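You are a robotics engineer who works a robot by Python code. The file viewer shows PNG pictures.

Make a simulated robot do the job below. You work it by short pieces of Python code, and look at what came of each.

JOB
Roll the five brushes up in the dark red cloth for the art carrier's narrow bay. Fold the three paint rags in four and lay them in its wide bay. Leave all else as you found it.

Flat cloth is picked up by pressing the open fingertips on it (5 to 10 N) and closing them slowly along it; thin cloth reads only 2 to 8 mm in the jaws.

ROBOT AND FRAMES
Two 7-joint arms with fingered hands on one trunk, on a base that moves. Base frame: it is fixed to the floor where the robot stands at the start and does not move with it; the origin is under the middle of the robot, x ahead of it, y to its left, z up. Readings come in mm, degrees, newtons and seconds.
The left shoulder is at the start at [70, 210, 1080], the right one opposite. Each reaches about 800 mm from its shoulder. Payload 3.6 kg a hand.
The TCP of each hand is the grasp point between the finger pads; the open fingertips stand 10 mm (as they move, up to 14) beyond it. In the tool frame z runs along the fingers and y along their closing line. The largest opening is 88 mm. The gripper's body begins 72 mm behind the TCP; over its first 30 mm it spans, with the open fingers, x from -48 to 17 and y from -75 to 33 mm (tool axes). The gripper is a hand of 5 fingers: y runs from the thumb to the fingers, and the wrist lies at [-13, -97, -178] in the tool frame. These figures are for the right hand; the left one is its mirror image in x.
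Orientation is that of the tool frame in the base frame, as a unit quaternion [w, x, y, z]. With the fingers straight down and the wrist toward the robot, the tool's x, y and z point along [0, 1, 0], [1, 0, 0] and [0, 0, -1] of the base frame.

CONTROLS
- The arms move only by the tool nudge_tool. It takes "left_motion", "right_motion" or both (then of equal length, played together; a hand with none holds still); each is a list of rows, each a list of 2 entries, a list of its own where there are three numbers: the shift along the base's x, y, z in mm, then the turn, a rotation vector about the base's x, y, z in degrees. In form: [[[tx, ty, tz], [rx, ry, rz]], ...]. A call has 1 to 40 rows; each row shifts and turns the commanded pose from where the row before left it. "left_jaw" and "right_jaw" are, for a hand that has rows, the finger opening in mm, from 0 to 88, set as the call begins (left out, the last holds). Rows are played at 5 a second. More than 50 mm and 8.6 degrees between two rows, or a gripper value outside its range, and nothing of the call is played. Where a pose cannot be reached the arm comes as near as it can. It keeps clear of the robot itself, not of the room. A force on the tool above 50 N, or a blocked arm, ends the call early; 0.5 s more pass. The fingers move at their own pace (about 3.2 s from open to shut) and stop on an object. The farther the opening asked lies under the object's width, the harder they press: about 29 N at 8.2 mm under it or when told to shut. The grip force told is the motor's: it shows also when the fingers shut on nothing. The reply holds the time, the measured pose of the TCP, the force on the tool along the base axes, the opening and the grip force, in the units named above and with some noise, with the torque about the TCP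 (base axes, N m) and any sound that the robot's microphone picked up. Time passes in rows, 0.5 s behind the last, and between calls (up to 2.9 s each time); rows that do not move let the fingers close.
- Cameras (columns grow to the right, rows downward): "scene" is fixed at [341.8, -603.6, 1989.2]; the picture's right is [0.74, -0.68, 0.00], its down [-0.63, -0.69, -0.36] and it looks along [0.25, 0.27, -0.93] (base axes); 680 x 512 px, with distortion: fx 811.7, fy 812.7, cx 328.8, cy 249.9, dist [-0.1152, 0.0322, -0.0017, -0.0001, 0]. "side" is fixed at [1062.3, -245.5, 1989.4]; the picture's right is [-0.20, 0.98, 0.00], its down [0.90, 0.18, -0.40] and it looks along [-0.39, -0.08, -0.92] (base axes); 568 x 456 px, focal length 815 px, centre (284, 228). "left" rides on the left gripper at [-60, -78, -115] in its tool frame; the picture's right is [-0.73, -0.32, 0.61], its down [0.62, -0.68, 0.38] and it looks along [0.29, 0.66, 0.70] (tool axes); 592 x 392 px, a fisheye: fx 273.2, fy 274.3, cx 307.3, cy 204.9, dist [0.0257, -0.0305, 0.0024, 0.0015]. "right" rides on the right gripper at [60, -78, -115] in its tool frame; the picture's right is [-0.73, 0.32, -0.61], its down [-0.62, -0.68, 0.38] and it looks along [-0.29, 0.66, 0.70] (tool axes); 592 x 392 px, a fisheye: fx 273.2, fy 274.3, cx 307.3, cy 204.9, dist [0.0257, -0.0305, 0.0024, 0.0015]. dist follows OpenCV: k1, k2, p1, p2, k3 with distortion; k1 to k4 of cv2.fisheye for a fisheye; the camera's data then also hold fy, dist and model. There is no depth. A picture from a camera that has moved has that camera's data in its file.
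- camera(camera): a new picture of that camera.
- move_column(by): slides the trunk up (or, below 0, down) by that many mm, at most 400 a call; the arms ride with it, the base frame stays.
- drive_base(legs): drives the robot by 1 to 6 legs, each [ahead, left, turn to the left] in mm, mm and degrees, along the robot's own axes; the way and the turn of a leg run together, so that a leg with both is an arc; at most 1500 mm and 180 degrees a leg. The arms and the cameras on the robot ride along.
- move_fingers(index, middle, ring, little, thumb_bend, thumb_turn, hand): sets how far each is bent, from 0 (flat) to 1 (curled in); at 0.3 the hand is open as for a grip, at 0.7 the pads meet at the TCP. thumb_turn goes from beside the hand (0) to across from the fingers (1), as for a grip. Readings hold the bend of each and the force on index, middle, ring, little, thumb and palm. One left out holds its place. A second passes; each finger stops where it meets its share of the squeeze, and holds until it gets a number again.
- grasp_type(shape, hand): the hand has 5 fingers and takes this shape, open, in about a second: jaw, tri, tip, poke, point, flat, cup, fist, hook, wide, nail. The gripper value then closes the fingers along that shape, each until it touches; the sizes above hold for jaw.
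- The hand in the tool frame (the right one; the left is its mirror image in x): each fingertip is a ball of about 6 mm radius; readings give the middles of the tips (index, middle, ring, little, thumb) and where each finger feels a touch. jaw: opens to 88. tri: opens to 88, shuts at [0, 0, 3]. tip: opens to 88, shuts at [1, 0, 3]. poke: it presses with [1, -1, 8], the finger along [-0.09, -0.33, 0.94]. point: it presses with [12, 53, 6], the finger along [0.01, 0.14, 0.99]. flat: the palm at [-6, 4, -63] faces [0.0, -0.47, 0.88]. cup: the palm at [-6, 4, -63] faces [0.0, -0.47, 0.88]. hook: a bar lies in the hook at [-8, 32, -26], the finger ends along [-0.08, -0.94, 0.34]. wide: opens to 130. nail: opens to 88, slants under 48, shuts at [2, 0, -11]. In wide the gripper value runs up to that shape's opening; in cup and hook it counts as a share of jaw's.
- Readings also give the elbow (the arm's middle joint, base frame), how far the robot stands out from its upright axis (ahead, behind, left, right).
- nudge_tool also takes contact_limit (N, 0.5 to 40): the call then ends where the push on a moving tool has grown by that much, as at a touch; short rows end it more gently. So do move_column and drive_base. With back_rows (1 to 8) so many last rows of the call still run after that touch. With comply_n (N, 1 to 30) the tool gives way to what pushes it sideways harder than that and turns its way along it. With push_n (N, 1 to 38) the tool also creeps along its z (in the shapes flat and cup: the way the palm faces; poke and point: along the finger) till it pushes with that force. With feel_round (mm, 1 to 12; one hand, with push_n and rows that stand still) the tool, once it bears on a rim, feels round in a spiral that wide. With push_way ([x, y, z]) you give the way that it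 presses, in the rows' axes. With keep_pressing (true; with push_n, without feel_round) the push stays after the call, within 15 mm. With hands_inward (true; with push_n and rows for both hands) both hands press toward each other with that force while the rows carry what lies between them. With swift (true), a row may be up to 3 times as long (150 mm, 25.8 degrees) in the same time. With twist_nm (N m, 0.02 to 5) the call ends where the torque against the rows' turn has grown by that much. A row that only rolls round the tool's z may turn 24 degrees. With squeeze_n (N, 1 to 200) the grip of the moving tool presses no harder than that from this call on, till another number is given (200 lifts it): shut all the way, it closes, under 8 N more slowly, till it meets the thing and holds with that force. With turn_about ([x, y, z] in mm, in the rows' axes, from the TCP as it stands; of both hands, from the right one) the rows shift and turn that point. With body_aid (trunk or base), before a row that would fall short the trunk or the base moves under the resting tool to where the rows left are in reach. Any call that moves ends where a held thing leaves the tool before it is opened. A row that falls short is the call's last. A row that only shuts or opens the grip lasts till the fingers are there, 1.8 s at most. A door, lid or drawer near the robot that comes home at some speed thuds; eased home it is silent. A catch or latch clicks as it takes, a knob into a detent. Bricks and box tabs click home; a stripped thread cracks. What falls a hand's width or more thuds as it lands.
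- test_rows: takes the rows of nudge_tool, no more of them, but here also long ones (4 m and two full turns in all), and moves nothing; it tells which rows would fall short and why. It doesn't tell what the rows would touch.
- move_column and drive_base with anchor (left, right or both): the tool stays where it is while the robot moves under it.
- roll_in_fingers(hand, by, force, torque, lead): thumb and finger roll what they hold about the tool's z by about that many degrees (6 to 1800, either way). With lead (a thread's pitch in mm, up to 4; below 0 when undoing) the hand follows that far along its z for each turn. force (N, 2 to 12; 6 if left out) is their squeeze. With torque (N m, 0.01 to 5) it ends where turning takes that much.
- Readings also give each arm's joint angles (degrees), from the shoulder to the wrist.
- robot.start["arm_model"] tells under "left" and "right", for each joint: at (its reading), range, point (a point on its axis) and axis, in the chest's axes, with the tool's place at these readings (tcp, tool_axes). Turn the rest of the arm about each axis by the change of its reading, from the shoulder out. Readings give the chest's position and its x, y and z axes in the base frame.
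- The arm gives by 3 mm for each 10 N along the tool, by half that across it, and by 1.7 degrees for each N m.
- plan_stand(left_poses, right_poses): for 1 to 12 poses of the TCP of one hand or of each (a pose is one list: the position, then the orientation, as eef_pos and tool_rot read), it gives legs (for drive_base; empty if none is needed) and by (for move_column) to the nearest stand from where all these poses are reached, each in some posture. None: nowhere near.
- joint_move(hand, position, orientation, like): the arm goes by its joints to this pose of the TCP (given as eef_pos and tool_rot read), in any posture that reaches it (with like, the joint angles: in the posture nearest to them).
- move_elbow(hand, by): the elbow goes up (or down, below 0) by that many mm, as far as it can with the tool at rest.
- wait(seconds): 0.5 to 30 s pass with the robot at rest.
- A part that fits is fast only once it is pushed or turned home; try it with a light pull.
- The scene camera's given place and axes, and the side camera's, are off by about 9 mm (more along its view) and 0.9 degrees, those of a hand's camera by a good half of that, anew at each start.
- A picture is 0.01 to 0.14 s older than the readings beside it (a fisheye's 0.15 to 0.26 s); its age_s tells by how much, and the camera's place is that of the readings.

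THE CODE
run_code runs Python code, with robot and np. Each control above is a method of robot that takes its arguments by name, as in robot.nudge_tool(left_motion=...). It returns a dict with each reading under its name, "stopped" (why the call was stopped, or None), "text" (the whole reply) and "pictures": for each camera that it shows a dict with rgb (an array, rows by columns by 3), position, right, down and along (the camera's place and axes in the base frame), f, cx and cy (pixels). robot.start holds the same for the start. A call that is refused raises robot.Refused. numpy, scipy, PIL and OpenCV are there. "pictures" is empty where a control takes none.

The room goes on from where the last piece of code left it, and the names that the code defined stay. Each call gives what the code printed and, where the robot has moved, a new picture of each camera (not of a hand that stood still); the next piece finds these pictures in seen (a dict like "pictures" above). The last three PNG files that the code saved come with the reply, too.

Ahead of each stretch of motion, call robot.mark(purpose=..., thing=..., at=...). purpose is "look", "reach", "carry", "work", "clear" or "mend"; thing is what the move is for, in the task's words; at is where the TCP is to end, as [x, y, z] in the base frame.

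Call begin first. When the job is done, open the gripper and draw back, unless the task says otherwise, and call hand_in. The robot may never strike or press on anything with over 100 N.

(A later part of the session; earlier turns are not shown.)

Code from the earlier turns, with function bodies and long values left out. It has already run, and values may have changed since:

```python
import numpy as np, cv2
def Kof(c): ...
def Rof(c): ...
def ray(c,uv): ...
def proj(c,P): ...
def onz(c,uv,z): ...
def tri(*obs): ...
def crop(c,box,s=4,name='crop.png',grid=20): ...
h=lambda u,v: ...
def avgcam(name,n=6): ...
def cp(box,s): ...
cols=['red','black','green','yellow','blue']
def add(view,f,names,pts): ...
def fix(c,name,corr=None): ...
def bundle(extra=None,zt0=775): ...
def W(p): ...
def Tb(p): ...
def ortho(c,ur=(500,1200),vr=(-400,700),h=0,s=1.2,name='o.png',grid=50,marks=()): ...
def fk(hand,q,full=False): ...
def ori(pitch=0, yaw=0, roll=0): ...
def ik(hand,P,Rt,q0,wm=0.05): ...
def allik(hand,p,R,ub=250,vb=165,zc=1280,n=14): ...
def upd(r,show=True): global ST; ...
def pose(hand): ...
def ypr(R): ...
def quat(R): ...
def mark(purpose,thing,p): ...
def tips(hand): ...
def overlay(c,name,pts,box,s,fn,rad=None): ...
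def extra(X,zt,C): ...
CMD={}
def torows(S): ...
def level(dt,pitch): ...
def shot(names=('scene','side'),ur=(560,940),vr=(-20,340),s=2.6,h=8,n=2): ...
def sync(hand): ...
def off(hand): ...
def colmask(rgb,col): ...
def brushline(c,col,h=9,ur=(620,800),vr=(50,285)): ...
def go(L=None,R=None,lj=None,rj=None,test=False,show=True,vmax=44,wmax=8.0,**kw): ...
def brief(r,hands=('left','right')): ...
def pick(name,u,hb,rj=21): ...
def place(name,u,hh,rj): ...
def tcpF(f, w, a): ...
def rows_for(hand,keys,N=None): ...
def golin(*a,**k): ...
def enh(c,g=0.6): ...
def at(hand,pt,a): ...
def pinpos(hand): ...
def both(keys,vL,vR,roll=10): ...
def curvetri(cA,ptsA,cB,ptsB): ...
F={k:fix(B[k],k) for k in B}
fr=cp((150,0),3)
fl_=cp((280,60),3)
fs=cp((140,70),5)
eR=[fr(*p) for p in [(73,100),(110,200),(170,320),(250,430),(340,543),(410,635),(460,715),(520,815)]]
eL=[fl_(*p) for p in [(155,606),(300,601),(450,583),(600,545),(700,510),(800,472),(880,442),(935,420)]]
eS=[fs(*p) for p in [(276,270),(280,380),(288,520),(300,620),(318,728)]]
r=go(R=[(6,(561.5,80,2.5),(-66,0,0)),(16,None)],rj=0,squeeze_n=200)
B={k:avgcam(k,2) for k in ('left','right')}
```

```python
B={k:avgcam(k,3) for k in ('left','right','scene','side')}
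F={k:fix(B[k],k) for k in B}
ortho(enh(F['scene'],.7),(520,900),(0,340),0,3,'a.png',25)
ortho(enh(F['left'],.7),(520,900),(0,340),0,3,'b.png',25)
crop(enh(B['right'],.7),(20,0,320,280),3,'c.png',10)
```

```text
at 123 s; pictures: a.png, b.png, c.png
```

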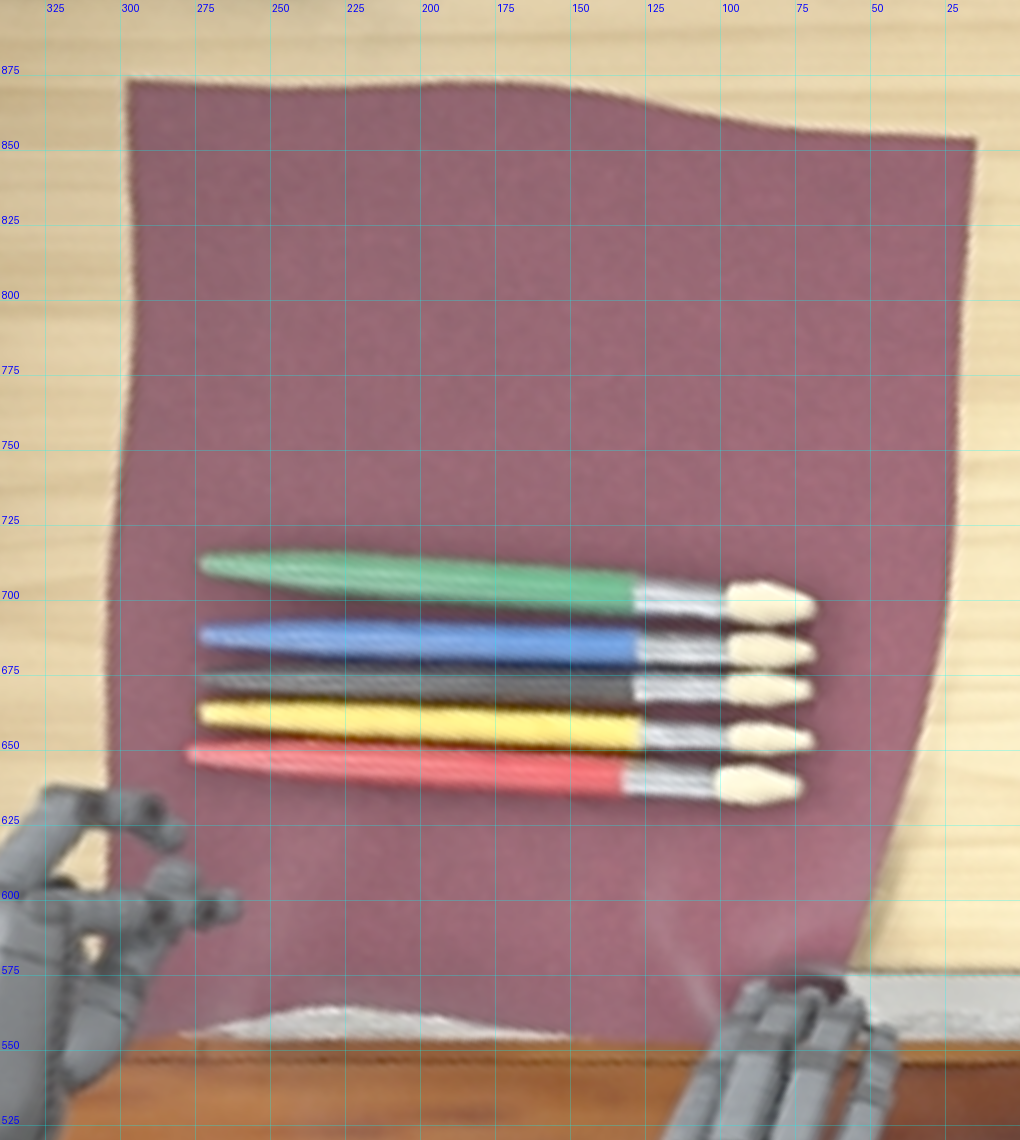

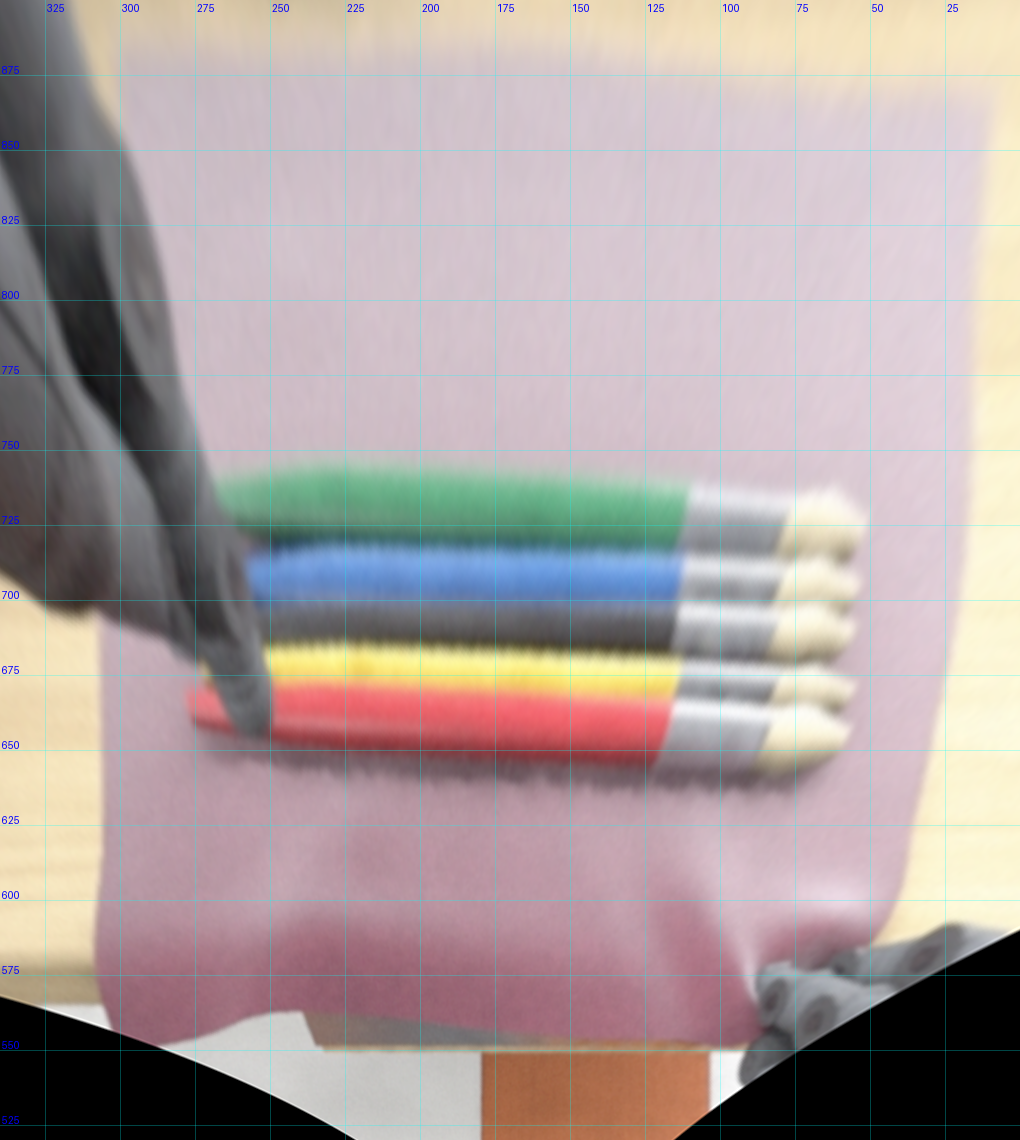

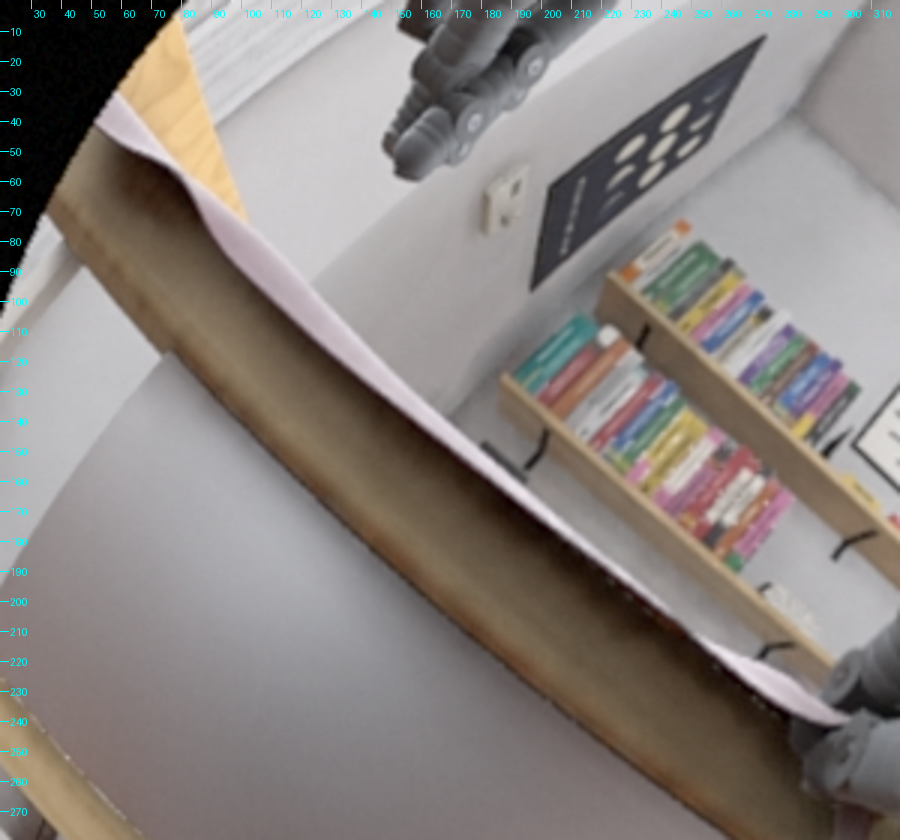

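```python
mark('reach','the near edge of the dark red cloth',(561.5,278,2.5))
r=upd(robot.grasp_type(shape='jaw',hand='left'),False)
r=go(L=[(3,(556,262,46),(-38,0,-6)),(6,(551,276,16),(-56,0,-1)),(9,(562,278,2.5),(-66,0,0)),(18,None)],lj=0,squeeze_n=200); print(r['left_fingertips'],tips('left'))
B={k:avgcam(k,2) for k in ('left','right')}
crop(enh(B['right'],.7),(20,0,400,340),3,'a.png',10);crop(enh(B['left'],.7),(200,0,592,350),3,'b.png',10)
```

```text
t 127.5 stopped None
 L p [559.6 277.8   3.5] pyr [-66.2  -0.2   0.1] F [-1.5  0.1  2.2] w 0.0 g 29.4 ff [0.0, 0.2, 0.0, 0.0, 0.0, 0.1] q [-21, 18, -46, 76, -131, -72, 142] touch None
[[-6.4, 4.8, 3.9], [9.7, 0.6, 3.7], [22.8, -1.9, 0.5], [35.4, -0.1, -10.3], [-0.2, 1.4, 2.2]] [[565.1 271.4   6.3]
 [563.2 287.5   2.6]
 [559.3 300.6   1.6]
 [550.2 313.2   7.6]
 [562.2 277.6   3.9]]
at 128 s; pictures: scene, left, side, a.png, b.png
```

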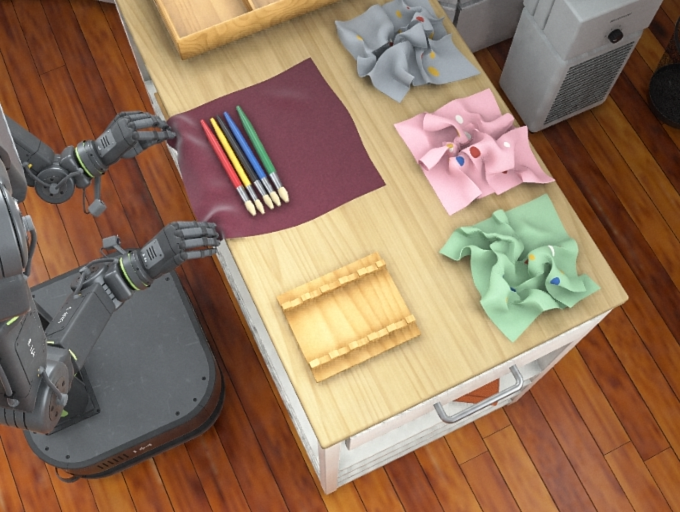

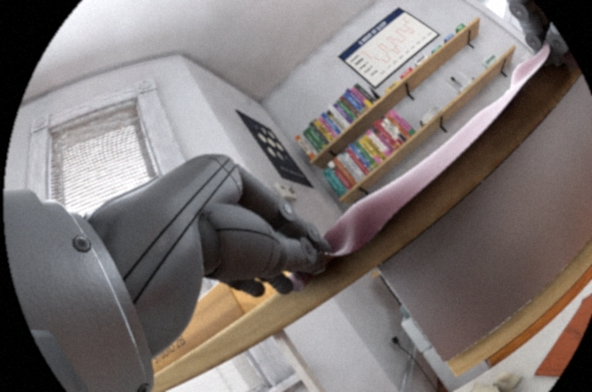

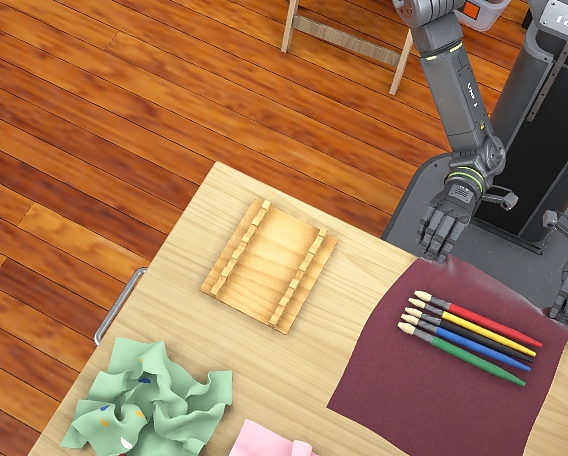

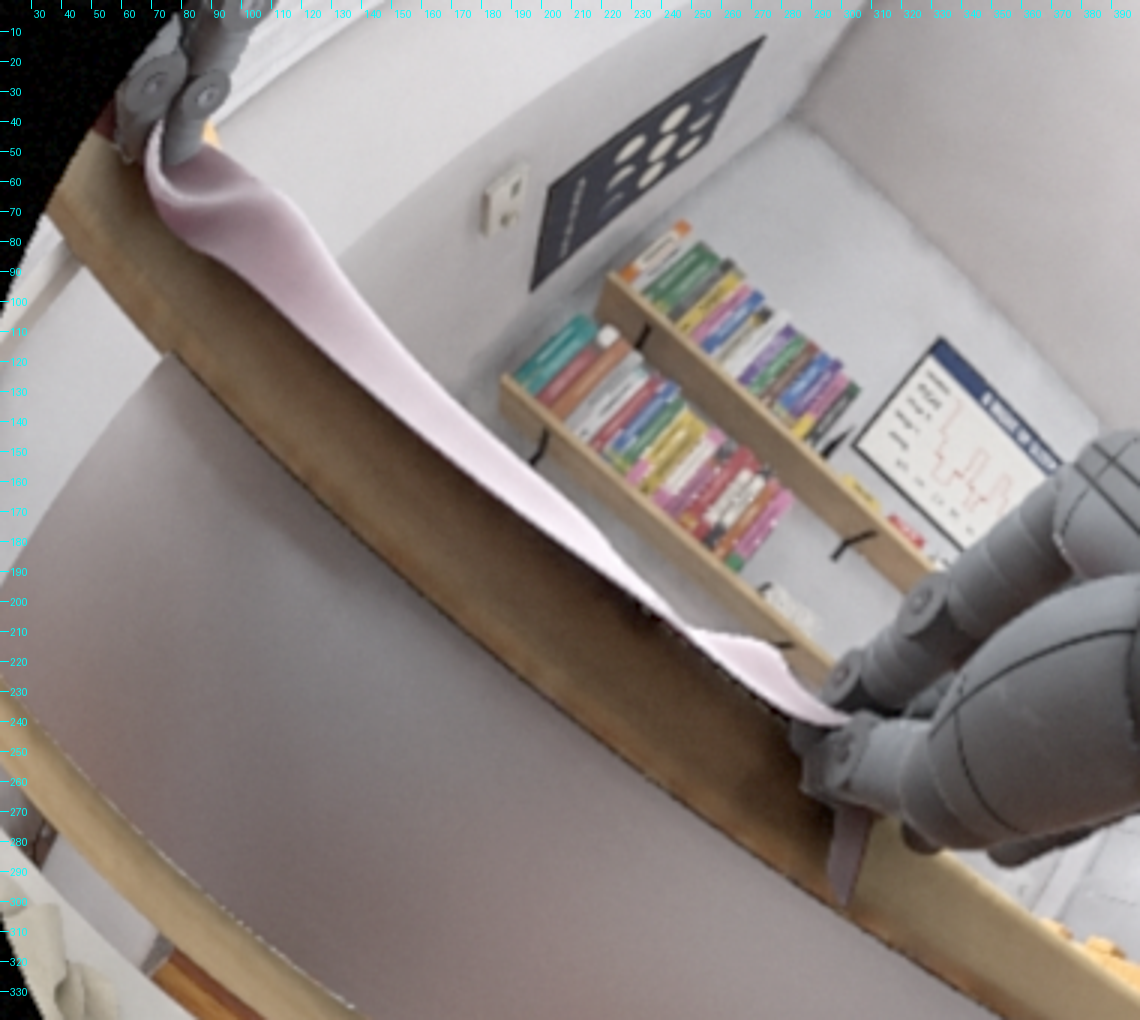

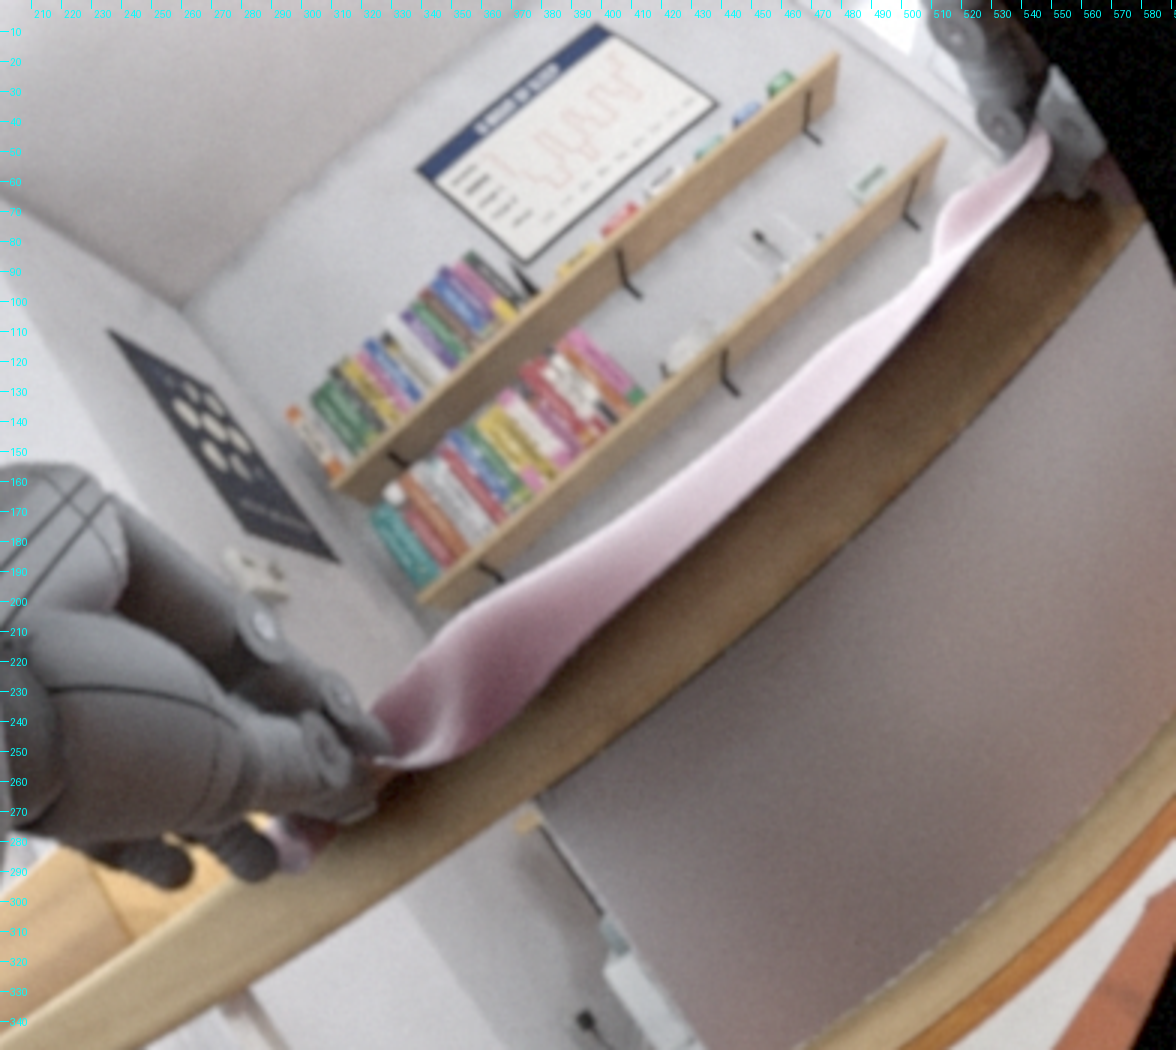

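```python
B=shot(ur=(520,900),vr=(0,360),h=6)
for col in ('red','yellow','blue','green'): print(col,brushline(B['scene'],col,ur=(590,760),vr=(50,300)),brushline(B['side'],col,ur=(590,760),vr=(50,300)))
```

```text
red {'u': np.float64(631.0), 'yaw': np.float64(2.8), 'vend': np.float64(266.0), 'n': 4107} {'u': np.float64(631.4), 'yaw': np.float64(2.9), 'vend': np.float64(272.3), 'n': 6322}
yellow {'u': np.float64(646.0), 'yaw': np.float64(2.4), 'vend': np.float64(266.5), 'n': 4307} {'u': np.float64(646.9), 'yaw': np.float64(2.4), 'vend': np.float64(268.5), 'n': 4487}
blue {'u': np.float64(673.0), 'yaw': np.float64(3.5), 'vend': np.float64(268.5), 'n': 6022} {'u': np.float64(673.7), 'yaw': np.float64(3.2), 'vend': np.float64(270.0), 'n': 6380}
green {'u': np.float64(692.2), 'yaw': np.float64(0.7), 'vend': np.float64(269.0), 'n': 5925} {'u': np.float64(692.6), 'yaw': np.float64(0.4), 'vend': np.float64(270.5), 'n': 6619}
at 128 s; pictures: a.png, b.png
```

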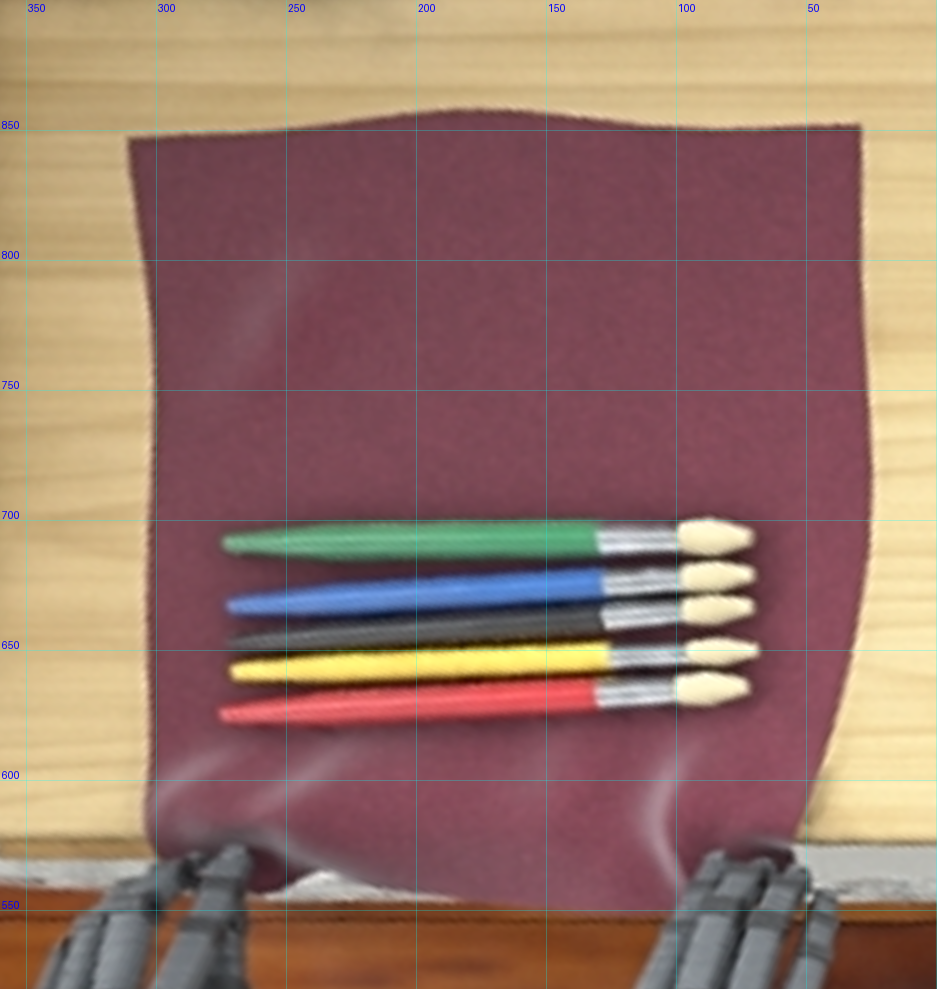

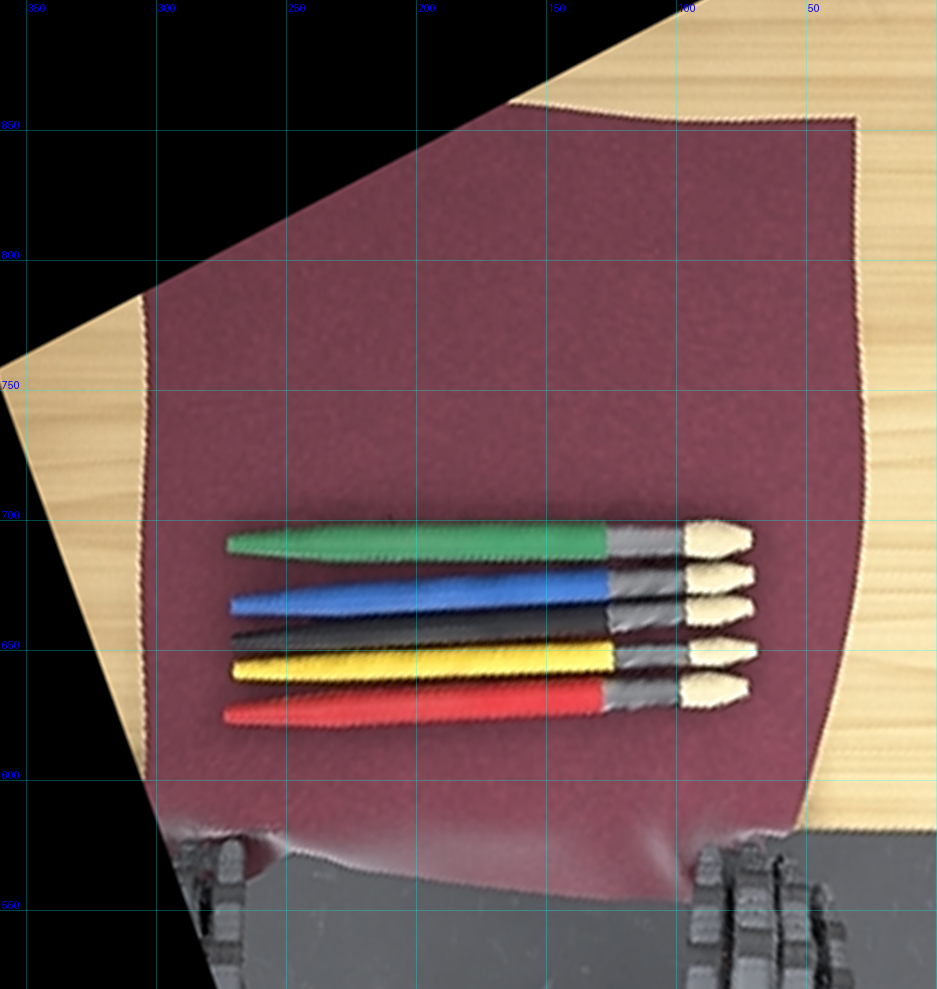

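```python
PIN={'left':np.array([0,2,3.]),'right':np.array([0,0,3.])}
def both(keys):
    L=[(k,at('left',(u+duL,vL,h),(ph,0,-ro)),(ph,0,-ro)) for k,u,h,ph,vL,vR,ro,duL in keys]
    R=[(k,at('right',(u,vR,h),(ph,0,ro)),(ph,0,ro)) for k,u,h,ph,vL,vR,ro,duL in keys]
    return L,R
arc=[(3,571,29,-58,278,77,0,0),(6,597,56,-42,279,72,0,-1),(9,632,66,-25,280,69,0,-3),(12,670,53,-9,280,68,0,-4),(16,702,31,4,280,68,0,-4)]
L,R=both(arc); go(L,R,test=True)
mark('work','the dark red cloth',R[2][1])
r=go(L[:3],R[:3]); print(r['left_fingertips'],r['right_fingertips'])
```

```text
16 every row is in reach
left fingertips at the last pose, as now bent (base frame): [[750.0, 54.0, 826.0], [751.0, 71.0, 826.0], [752.0, 84.0, 830.0], [759.0, 96.0, 840.0], [748.0, 61.0, 828.0]]
right fingertips at the last pose, as now bent (base frame): [[693.0, -139.0, 826.0], [685.0, -151.0, 828.0], [681.0, -165.0, 831.0], [680.0, -178.0, 840.0], [688.0, -143.0, 828.0]]
t 130.1 stopped None
 L p [624.9 280.3  67.3] pyr [-25.1   0.   -0.2] F [-0.2  0.   0.2] w 0.0 g 29.0 ff [0.1, 0.0, 0.0, 0.0, 0.1, 0.0] q [-26, 17, -28, 123, -42, -43, 51] touch None
 R p [629.6  69.2  69.8] pyr [-25.2  -0.   -0. ] F [-1.   0.4 -0.5] w 0.0 g 28.7 ff [0.0, 0.0, 0.1, 0.0, 0.0, 0.0] q [-22, 17, -34, 121, -45, -48, 54] touch None
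[[-7.6, 5.6, 5.2], [8.4, -3.4, 1.9], [22.8, -1.9, 0.5], [35.4, -0.1, -10.3], [-1.5, 2.9, 1.4]] [[5.6, 3.9, 3.4], [-8.7, -0.8, 2.8], [-23.3, -2.6, 0.2], [-35.7, -0.6, -9.9], [0.0, 1.5, 0.6]]
at 130 s; pictures: scene, right, left, side
```

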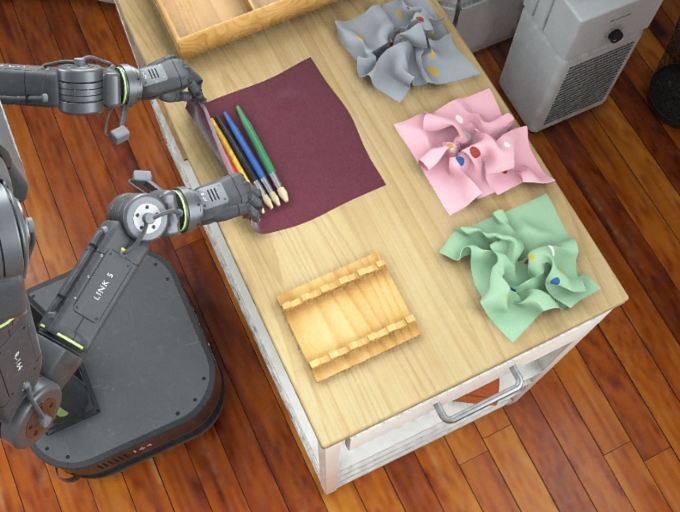

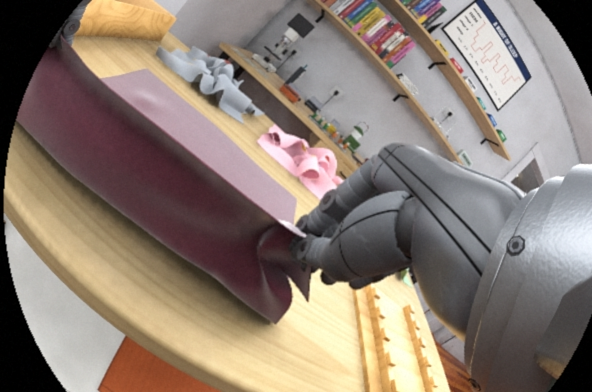

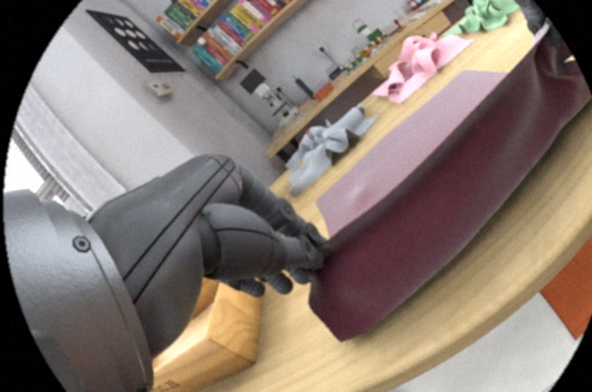

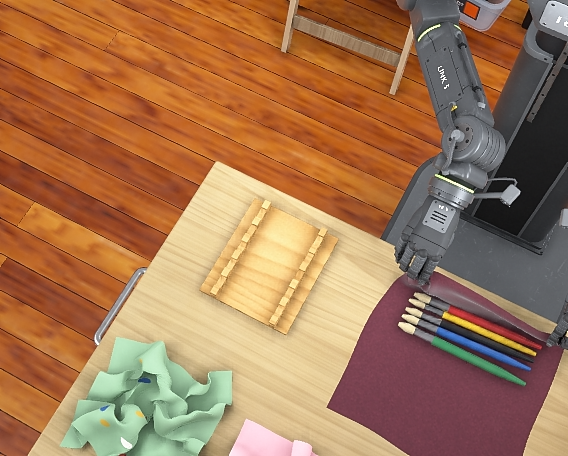

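```python
L,R=both([(4,668,55,-10,280,68,0,-4),(9,700,32,4,280,68,0,-4)])
mark('work','the dark red cloth',R[-1][1])
r=go(L,R); print(r['left_fingertips'],r['right_fingertips'])
B={k:avgcam(k,3) for k in ('left','right','scene','side')}
F={k:fix(B[k],k) for k in B}
ortho(enh(F['scene'],.7),(560,900),(0,340),12,3,'a.png',25)
crop(enh(B['side'],.7),(340,230,568,440),5,'b.png',10)
```

```text
t 133.3 stopped None
 L p [693.4 280.5  35.1] pyr [ 4.1 -0.   0. ] F [-0.3 -0.6  0. ] w 0.0 g 29.5 ff [0.1, 0.1, 0.0, 0.0, 0.0, 0.0] q [1, 14, -27, 108, -3, -74, 31] touch None
 R p [700.2  67.9  34.9] pyr [ 4.1 -0.1 -0.4] F [ 0.1  1.2 -1.1] w 0.0 g 28.7 ff [0.0, 0.0, 0.1, 0.0, 0.0, 0.1] q [4, 12, -30, 106, -6, -75, 32] touch None
[[-6.7, 6.6, 4.3], [8.4, -3.4, 1.9], [22.8, -1.9, 0.5], [35.4, -0.1, -10.3], [-0.3, 4.6, 2.0]] [[5.6, 3.9, 3.4], [-8.7, -0.8, 2.8], [-23.3, -2.6, 0.2], [-35.7, -0.6, -9.9], [0.0, 1.5, 0.6]]
at 133 s; pictures: scene, right, left, side, a.png, b.png
```

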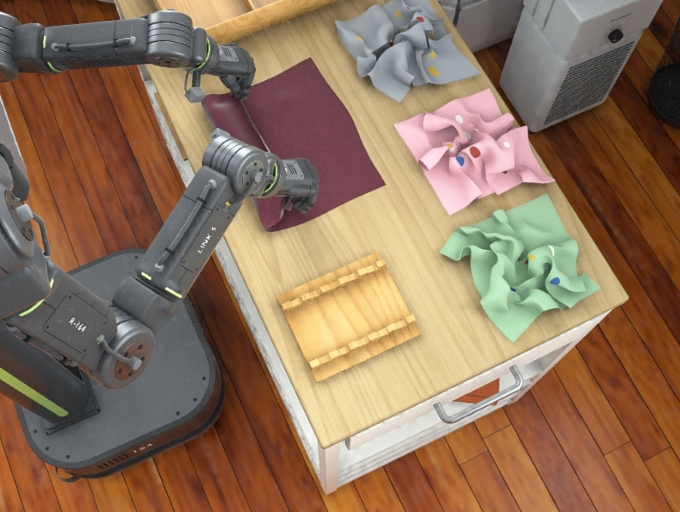

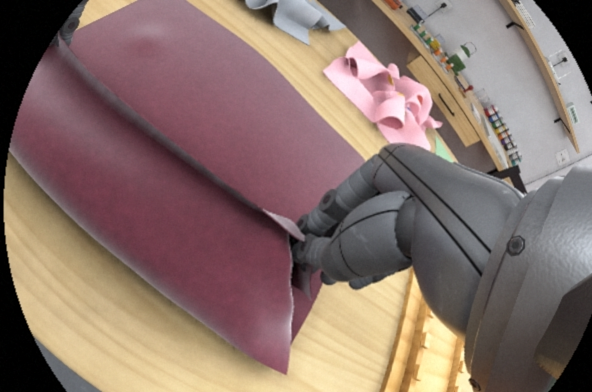

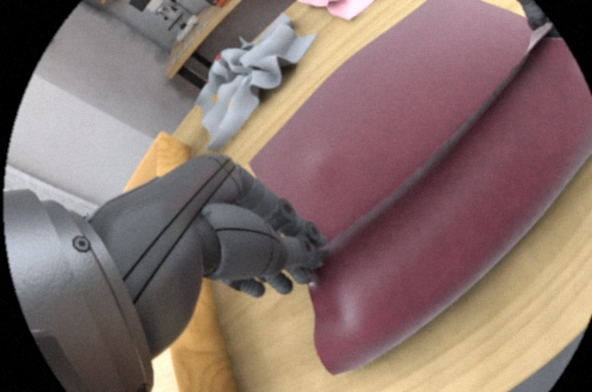

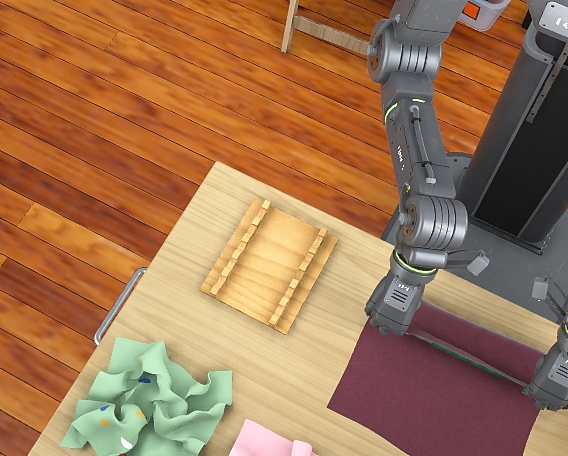

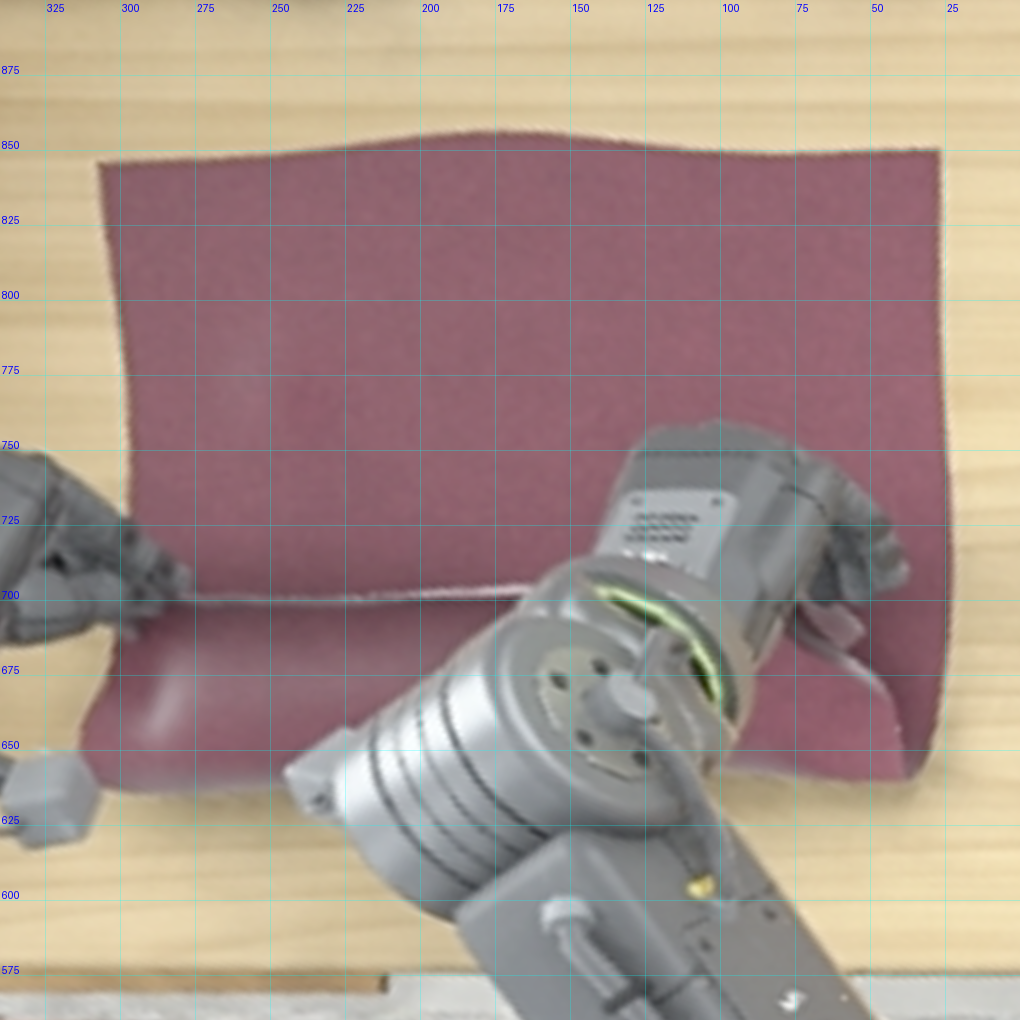

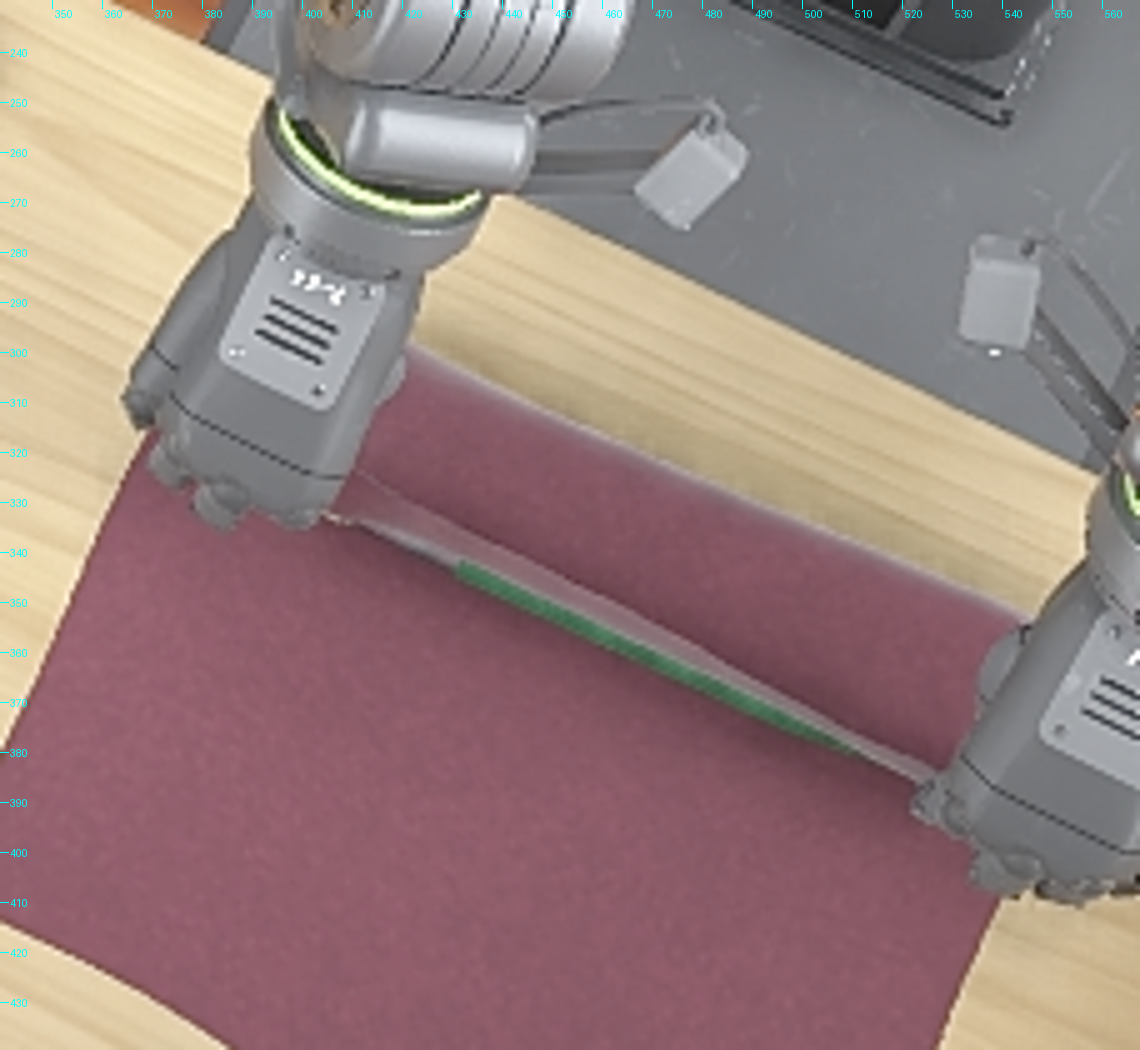

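```python
pL=CMD['left'][0].copy();pR=CMD['right'][0].copy()
mark('clear','the dark red cloth',(722,100,62))
r=go([(5,pL+(14,0,3),(6,0,0)),(9,pL+(24,-4,22),(7,0,-3)),(16,(718,238,62),(8,0,-10))],[(5,pR+(14,0,3),(6,0,0)),(9,pR+(20,4,22),(7,0,3)),(16,(720,104,62),(8,0,10))],lj=88,rj=88)
B={k:avgcam(k,3) for k in ('left','right','scene','side')}
F={k:fix(B[k],k) for k in B}
ortho(enh(F['scene'],.7),(560,900),(0,340),8,3,'a.png',25)
crop(enh(B['side'],.7),(340,230,568,440),5,'b.png',10)
```

```text
t 137.7 stopped None
 L p [717.3 239.5  61.7] pyr [  8.2   0.  -10.2] F [-0.  -0.6  0.2] w 81.1 g 0.0 ff [0.1, 0.0, 0.0, 0.0, 0.0, 0.0] q [10, 14, -30, 105, 9, -77, 38] touch None
 R p [719.  104.4  61.7] pyr [8.  0.2 9.5] F [ 0.1  0.3 -0.9] w 79.9 g 0.2 ff [0.0, 0.0, 0.0, 0.0, 0.0, 0.0] q [12, 13, -32, 103, 7, -78, 39] touch None
at 139 s; pictures: scene, right, left, side, a.png, b.png
```

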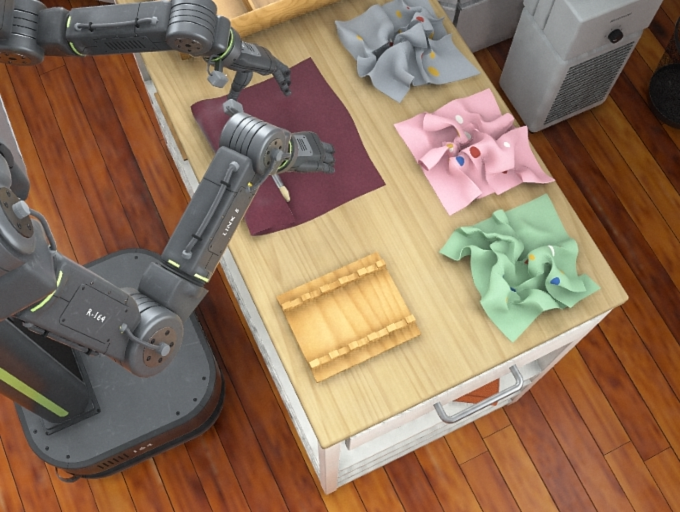

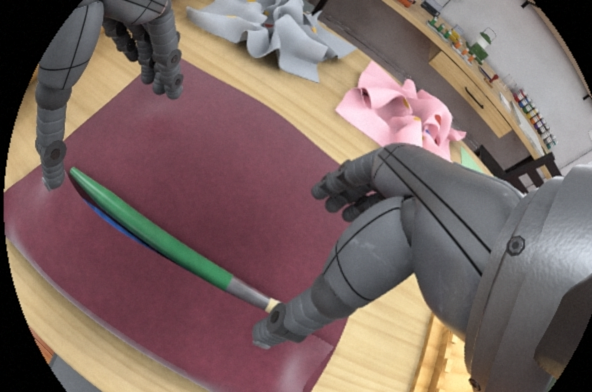

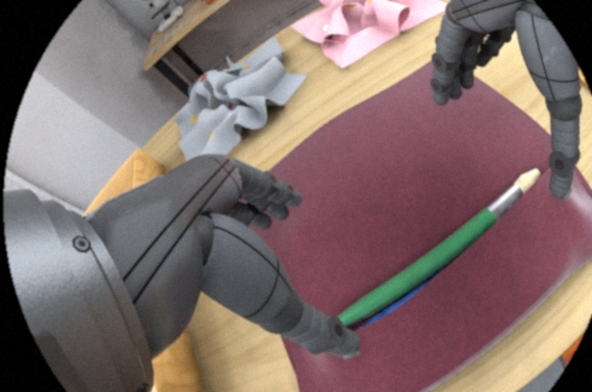

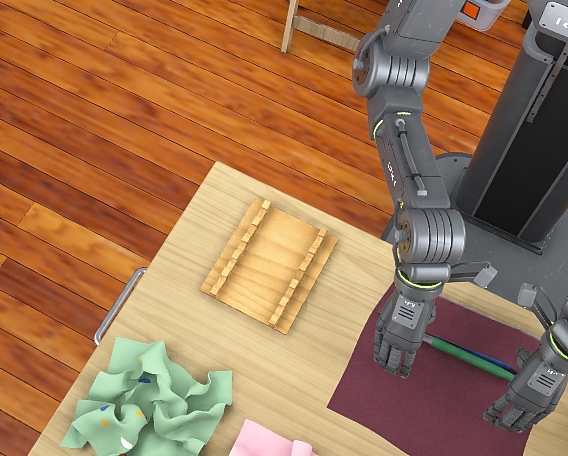

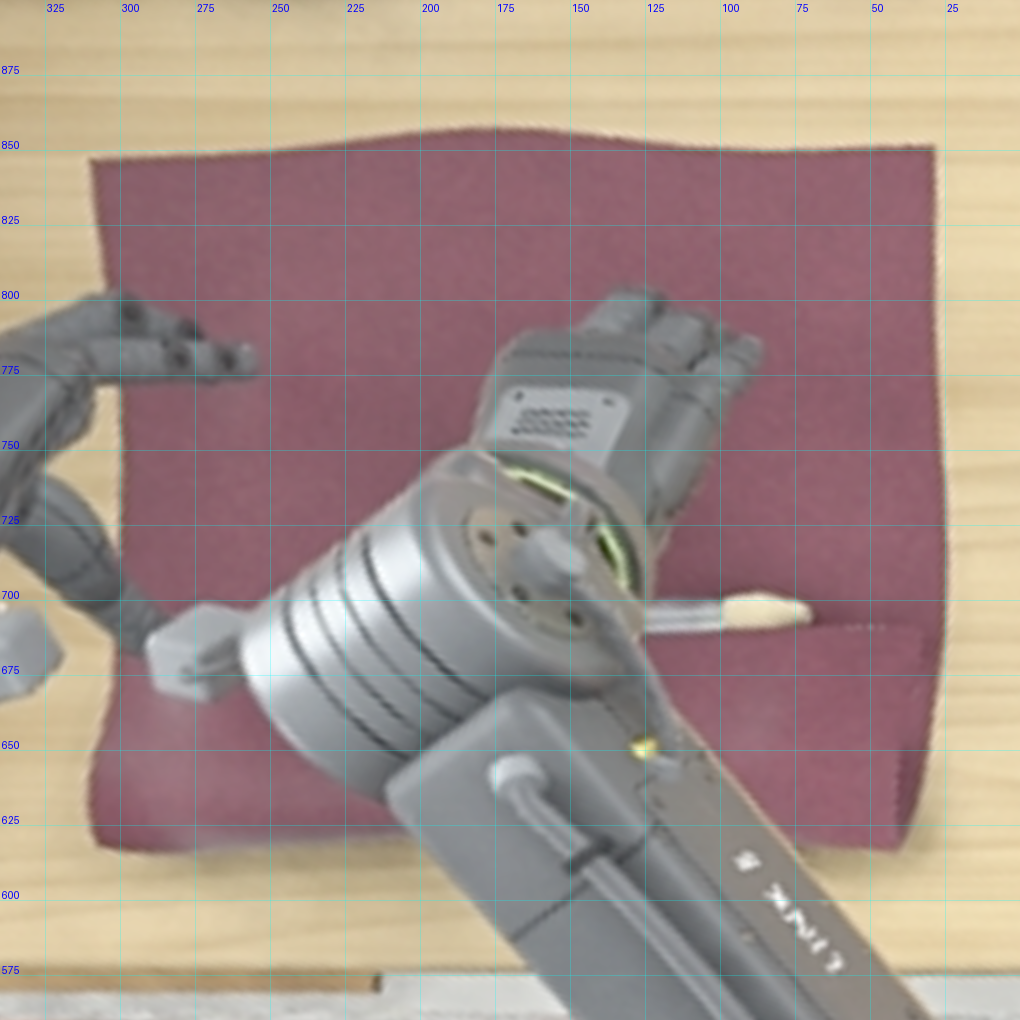

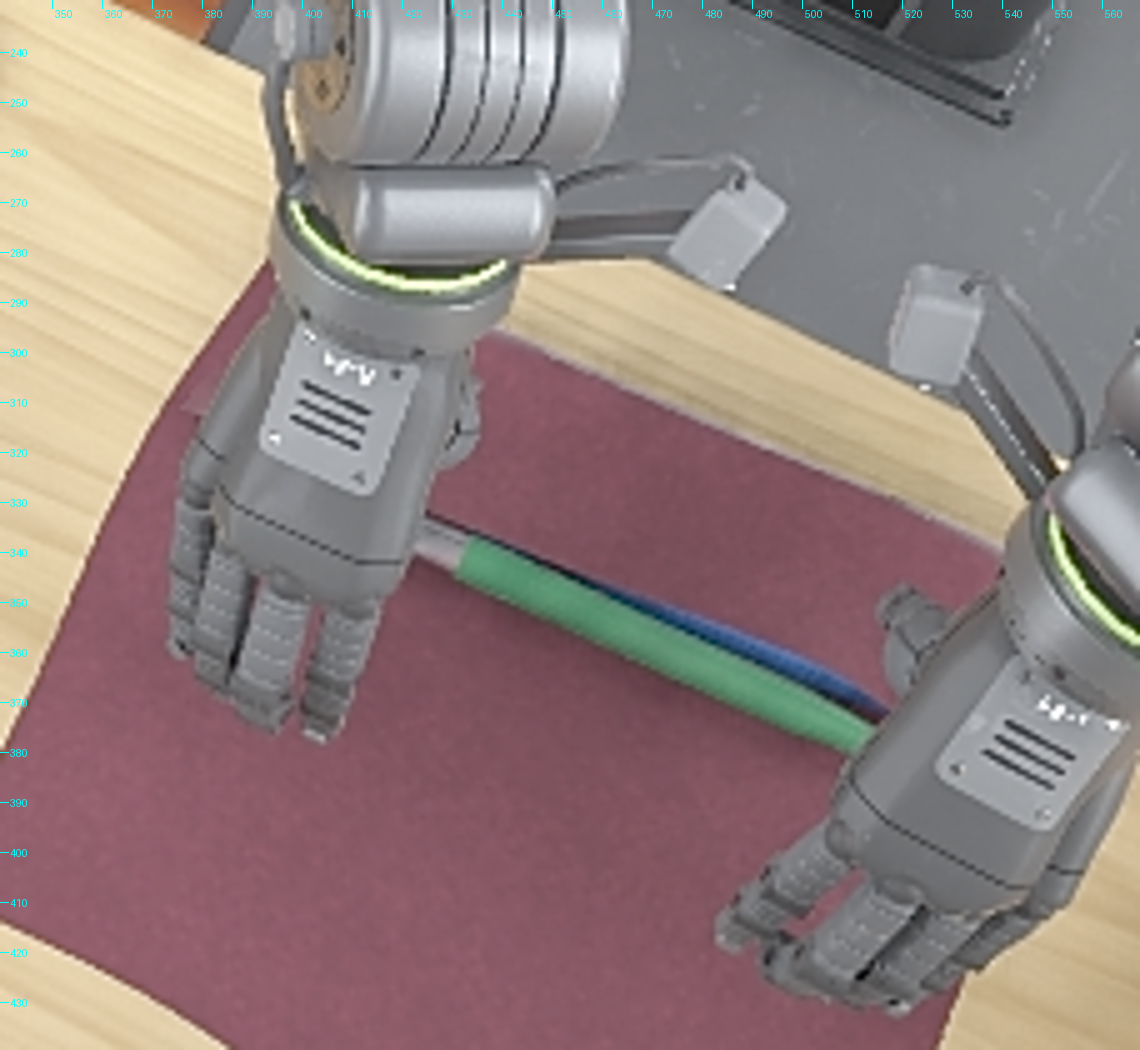

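```python
crop(enh(B['right'],.6),(0,140,360,392),4,'a.png',10);crop(enh(B['left'],.6),(270,140,592,392),4,'b.png',10)
crop(enh(B['scene'],.6),(180,70,340,250),6,'c.png',10)
for k in ('left','right','side'): print(k,brushline(F[k],'green',h=10,ur=(640,740),vr=(130,230)))
```

```text
left {'u': np.float64(692.4), 'yaw': np.float64(2.1), 'vend': np.float64(230.0), 'n': 4672}
right {'u': np.float64(691.8), 'yaw': np.float64(1.8), 'vend': np.float64(230.0), 'n': 4584}
side {'u': np.float64(693.4), 'yaw': np.float64(1.5), 'vend': np.float64(230.0), 'n': 4743}
at 139 s; pictures: a.png, b.png, c.png
```

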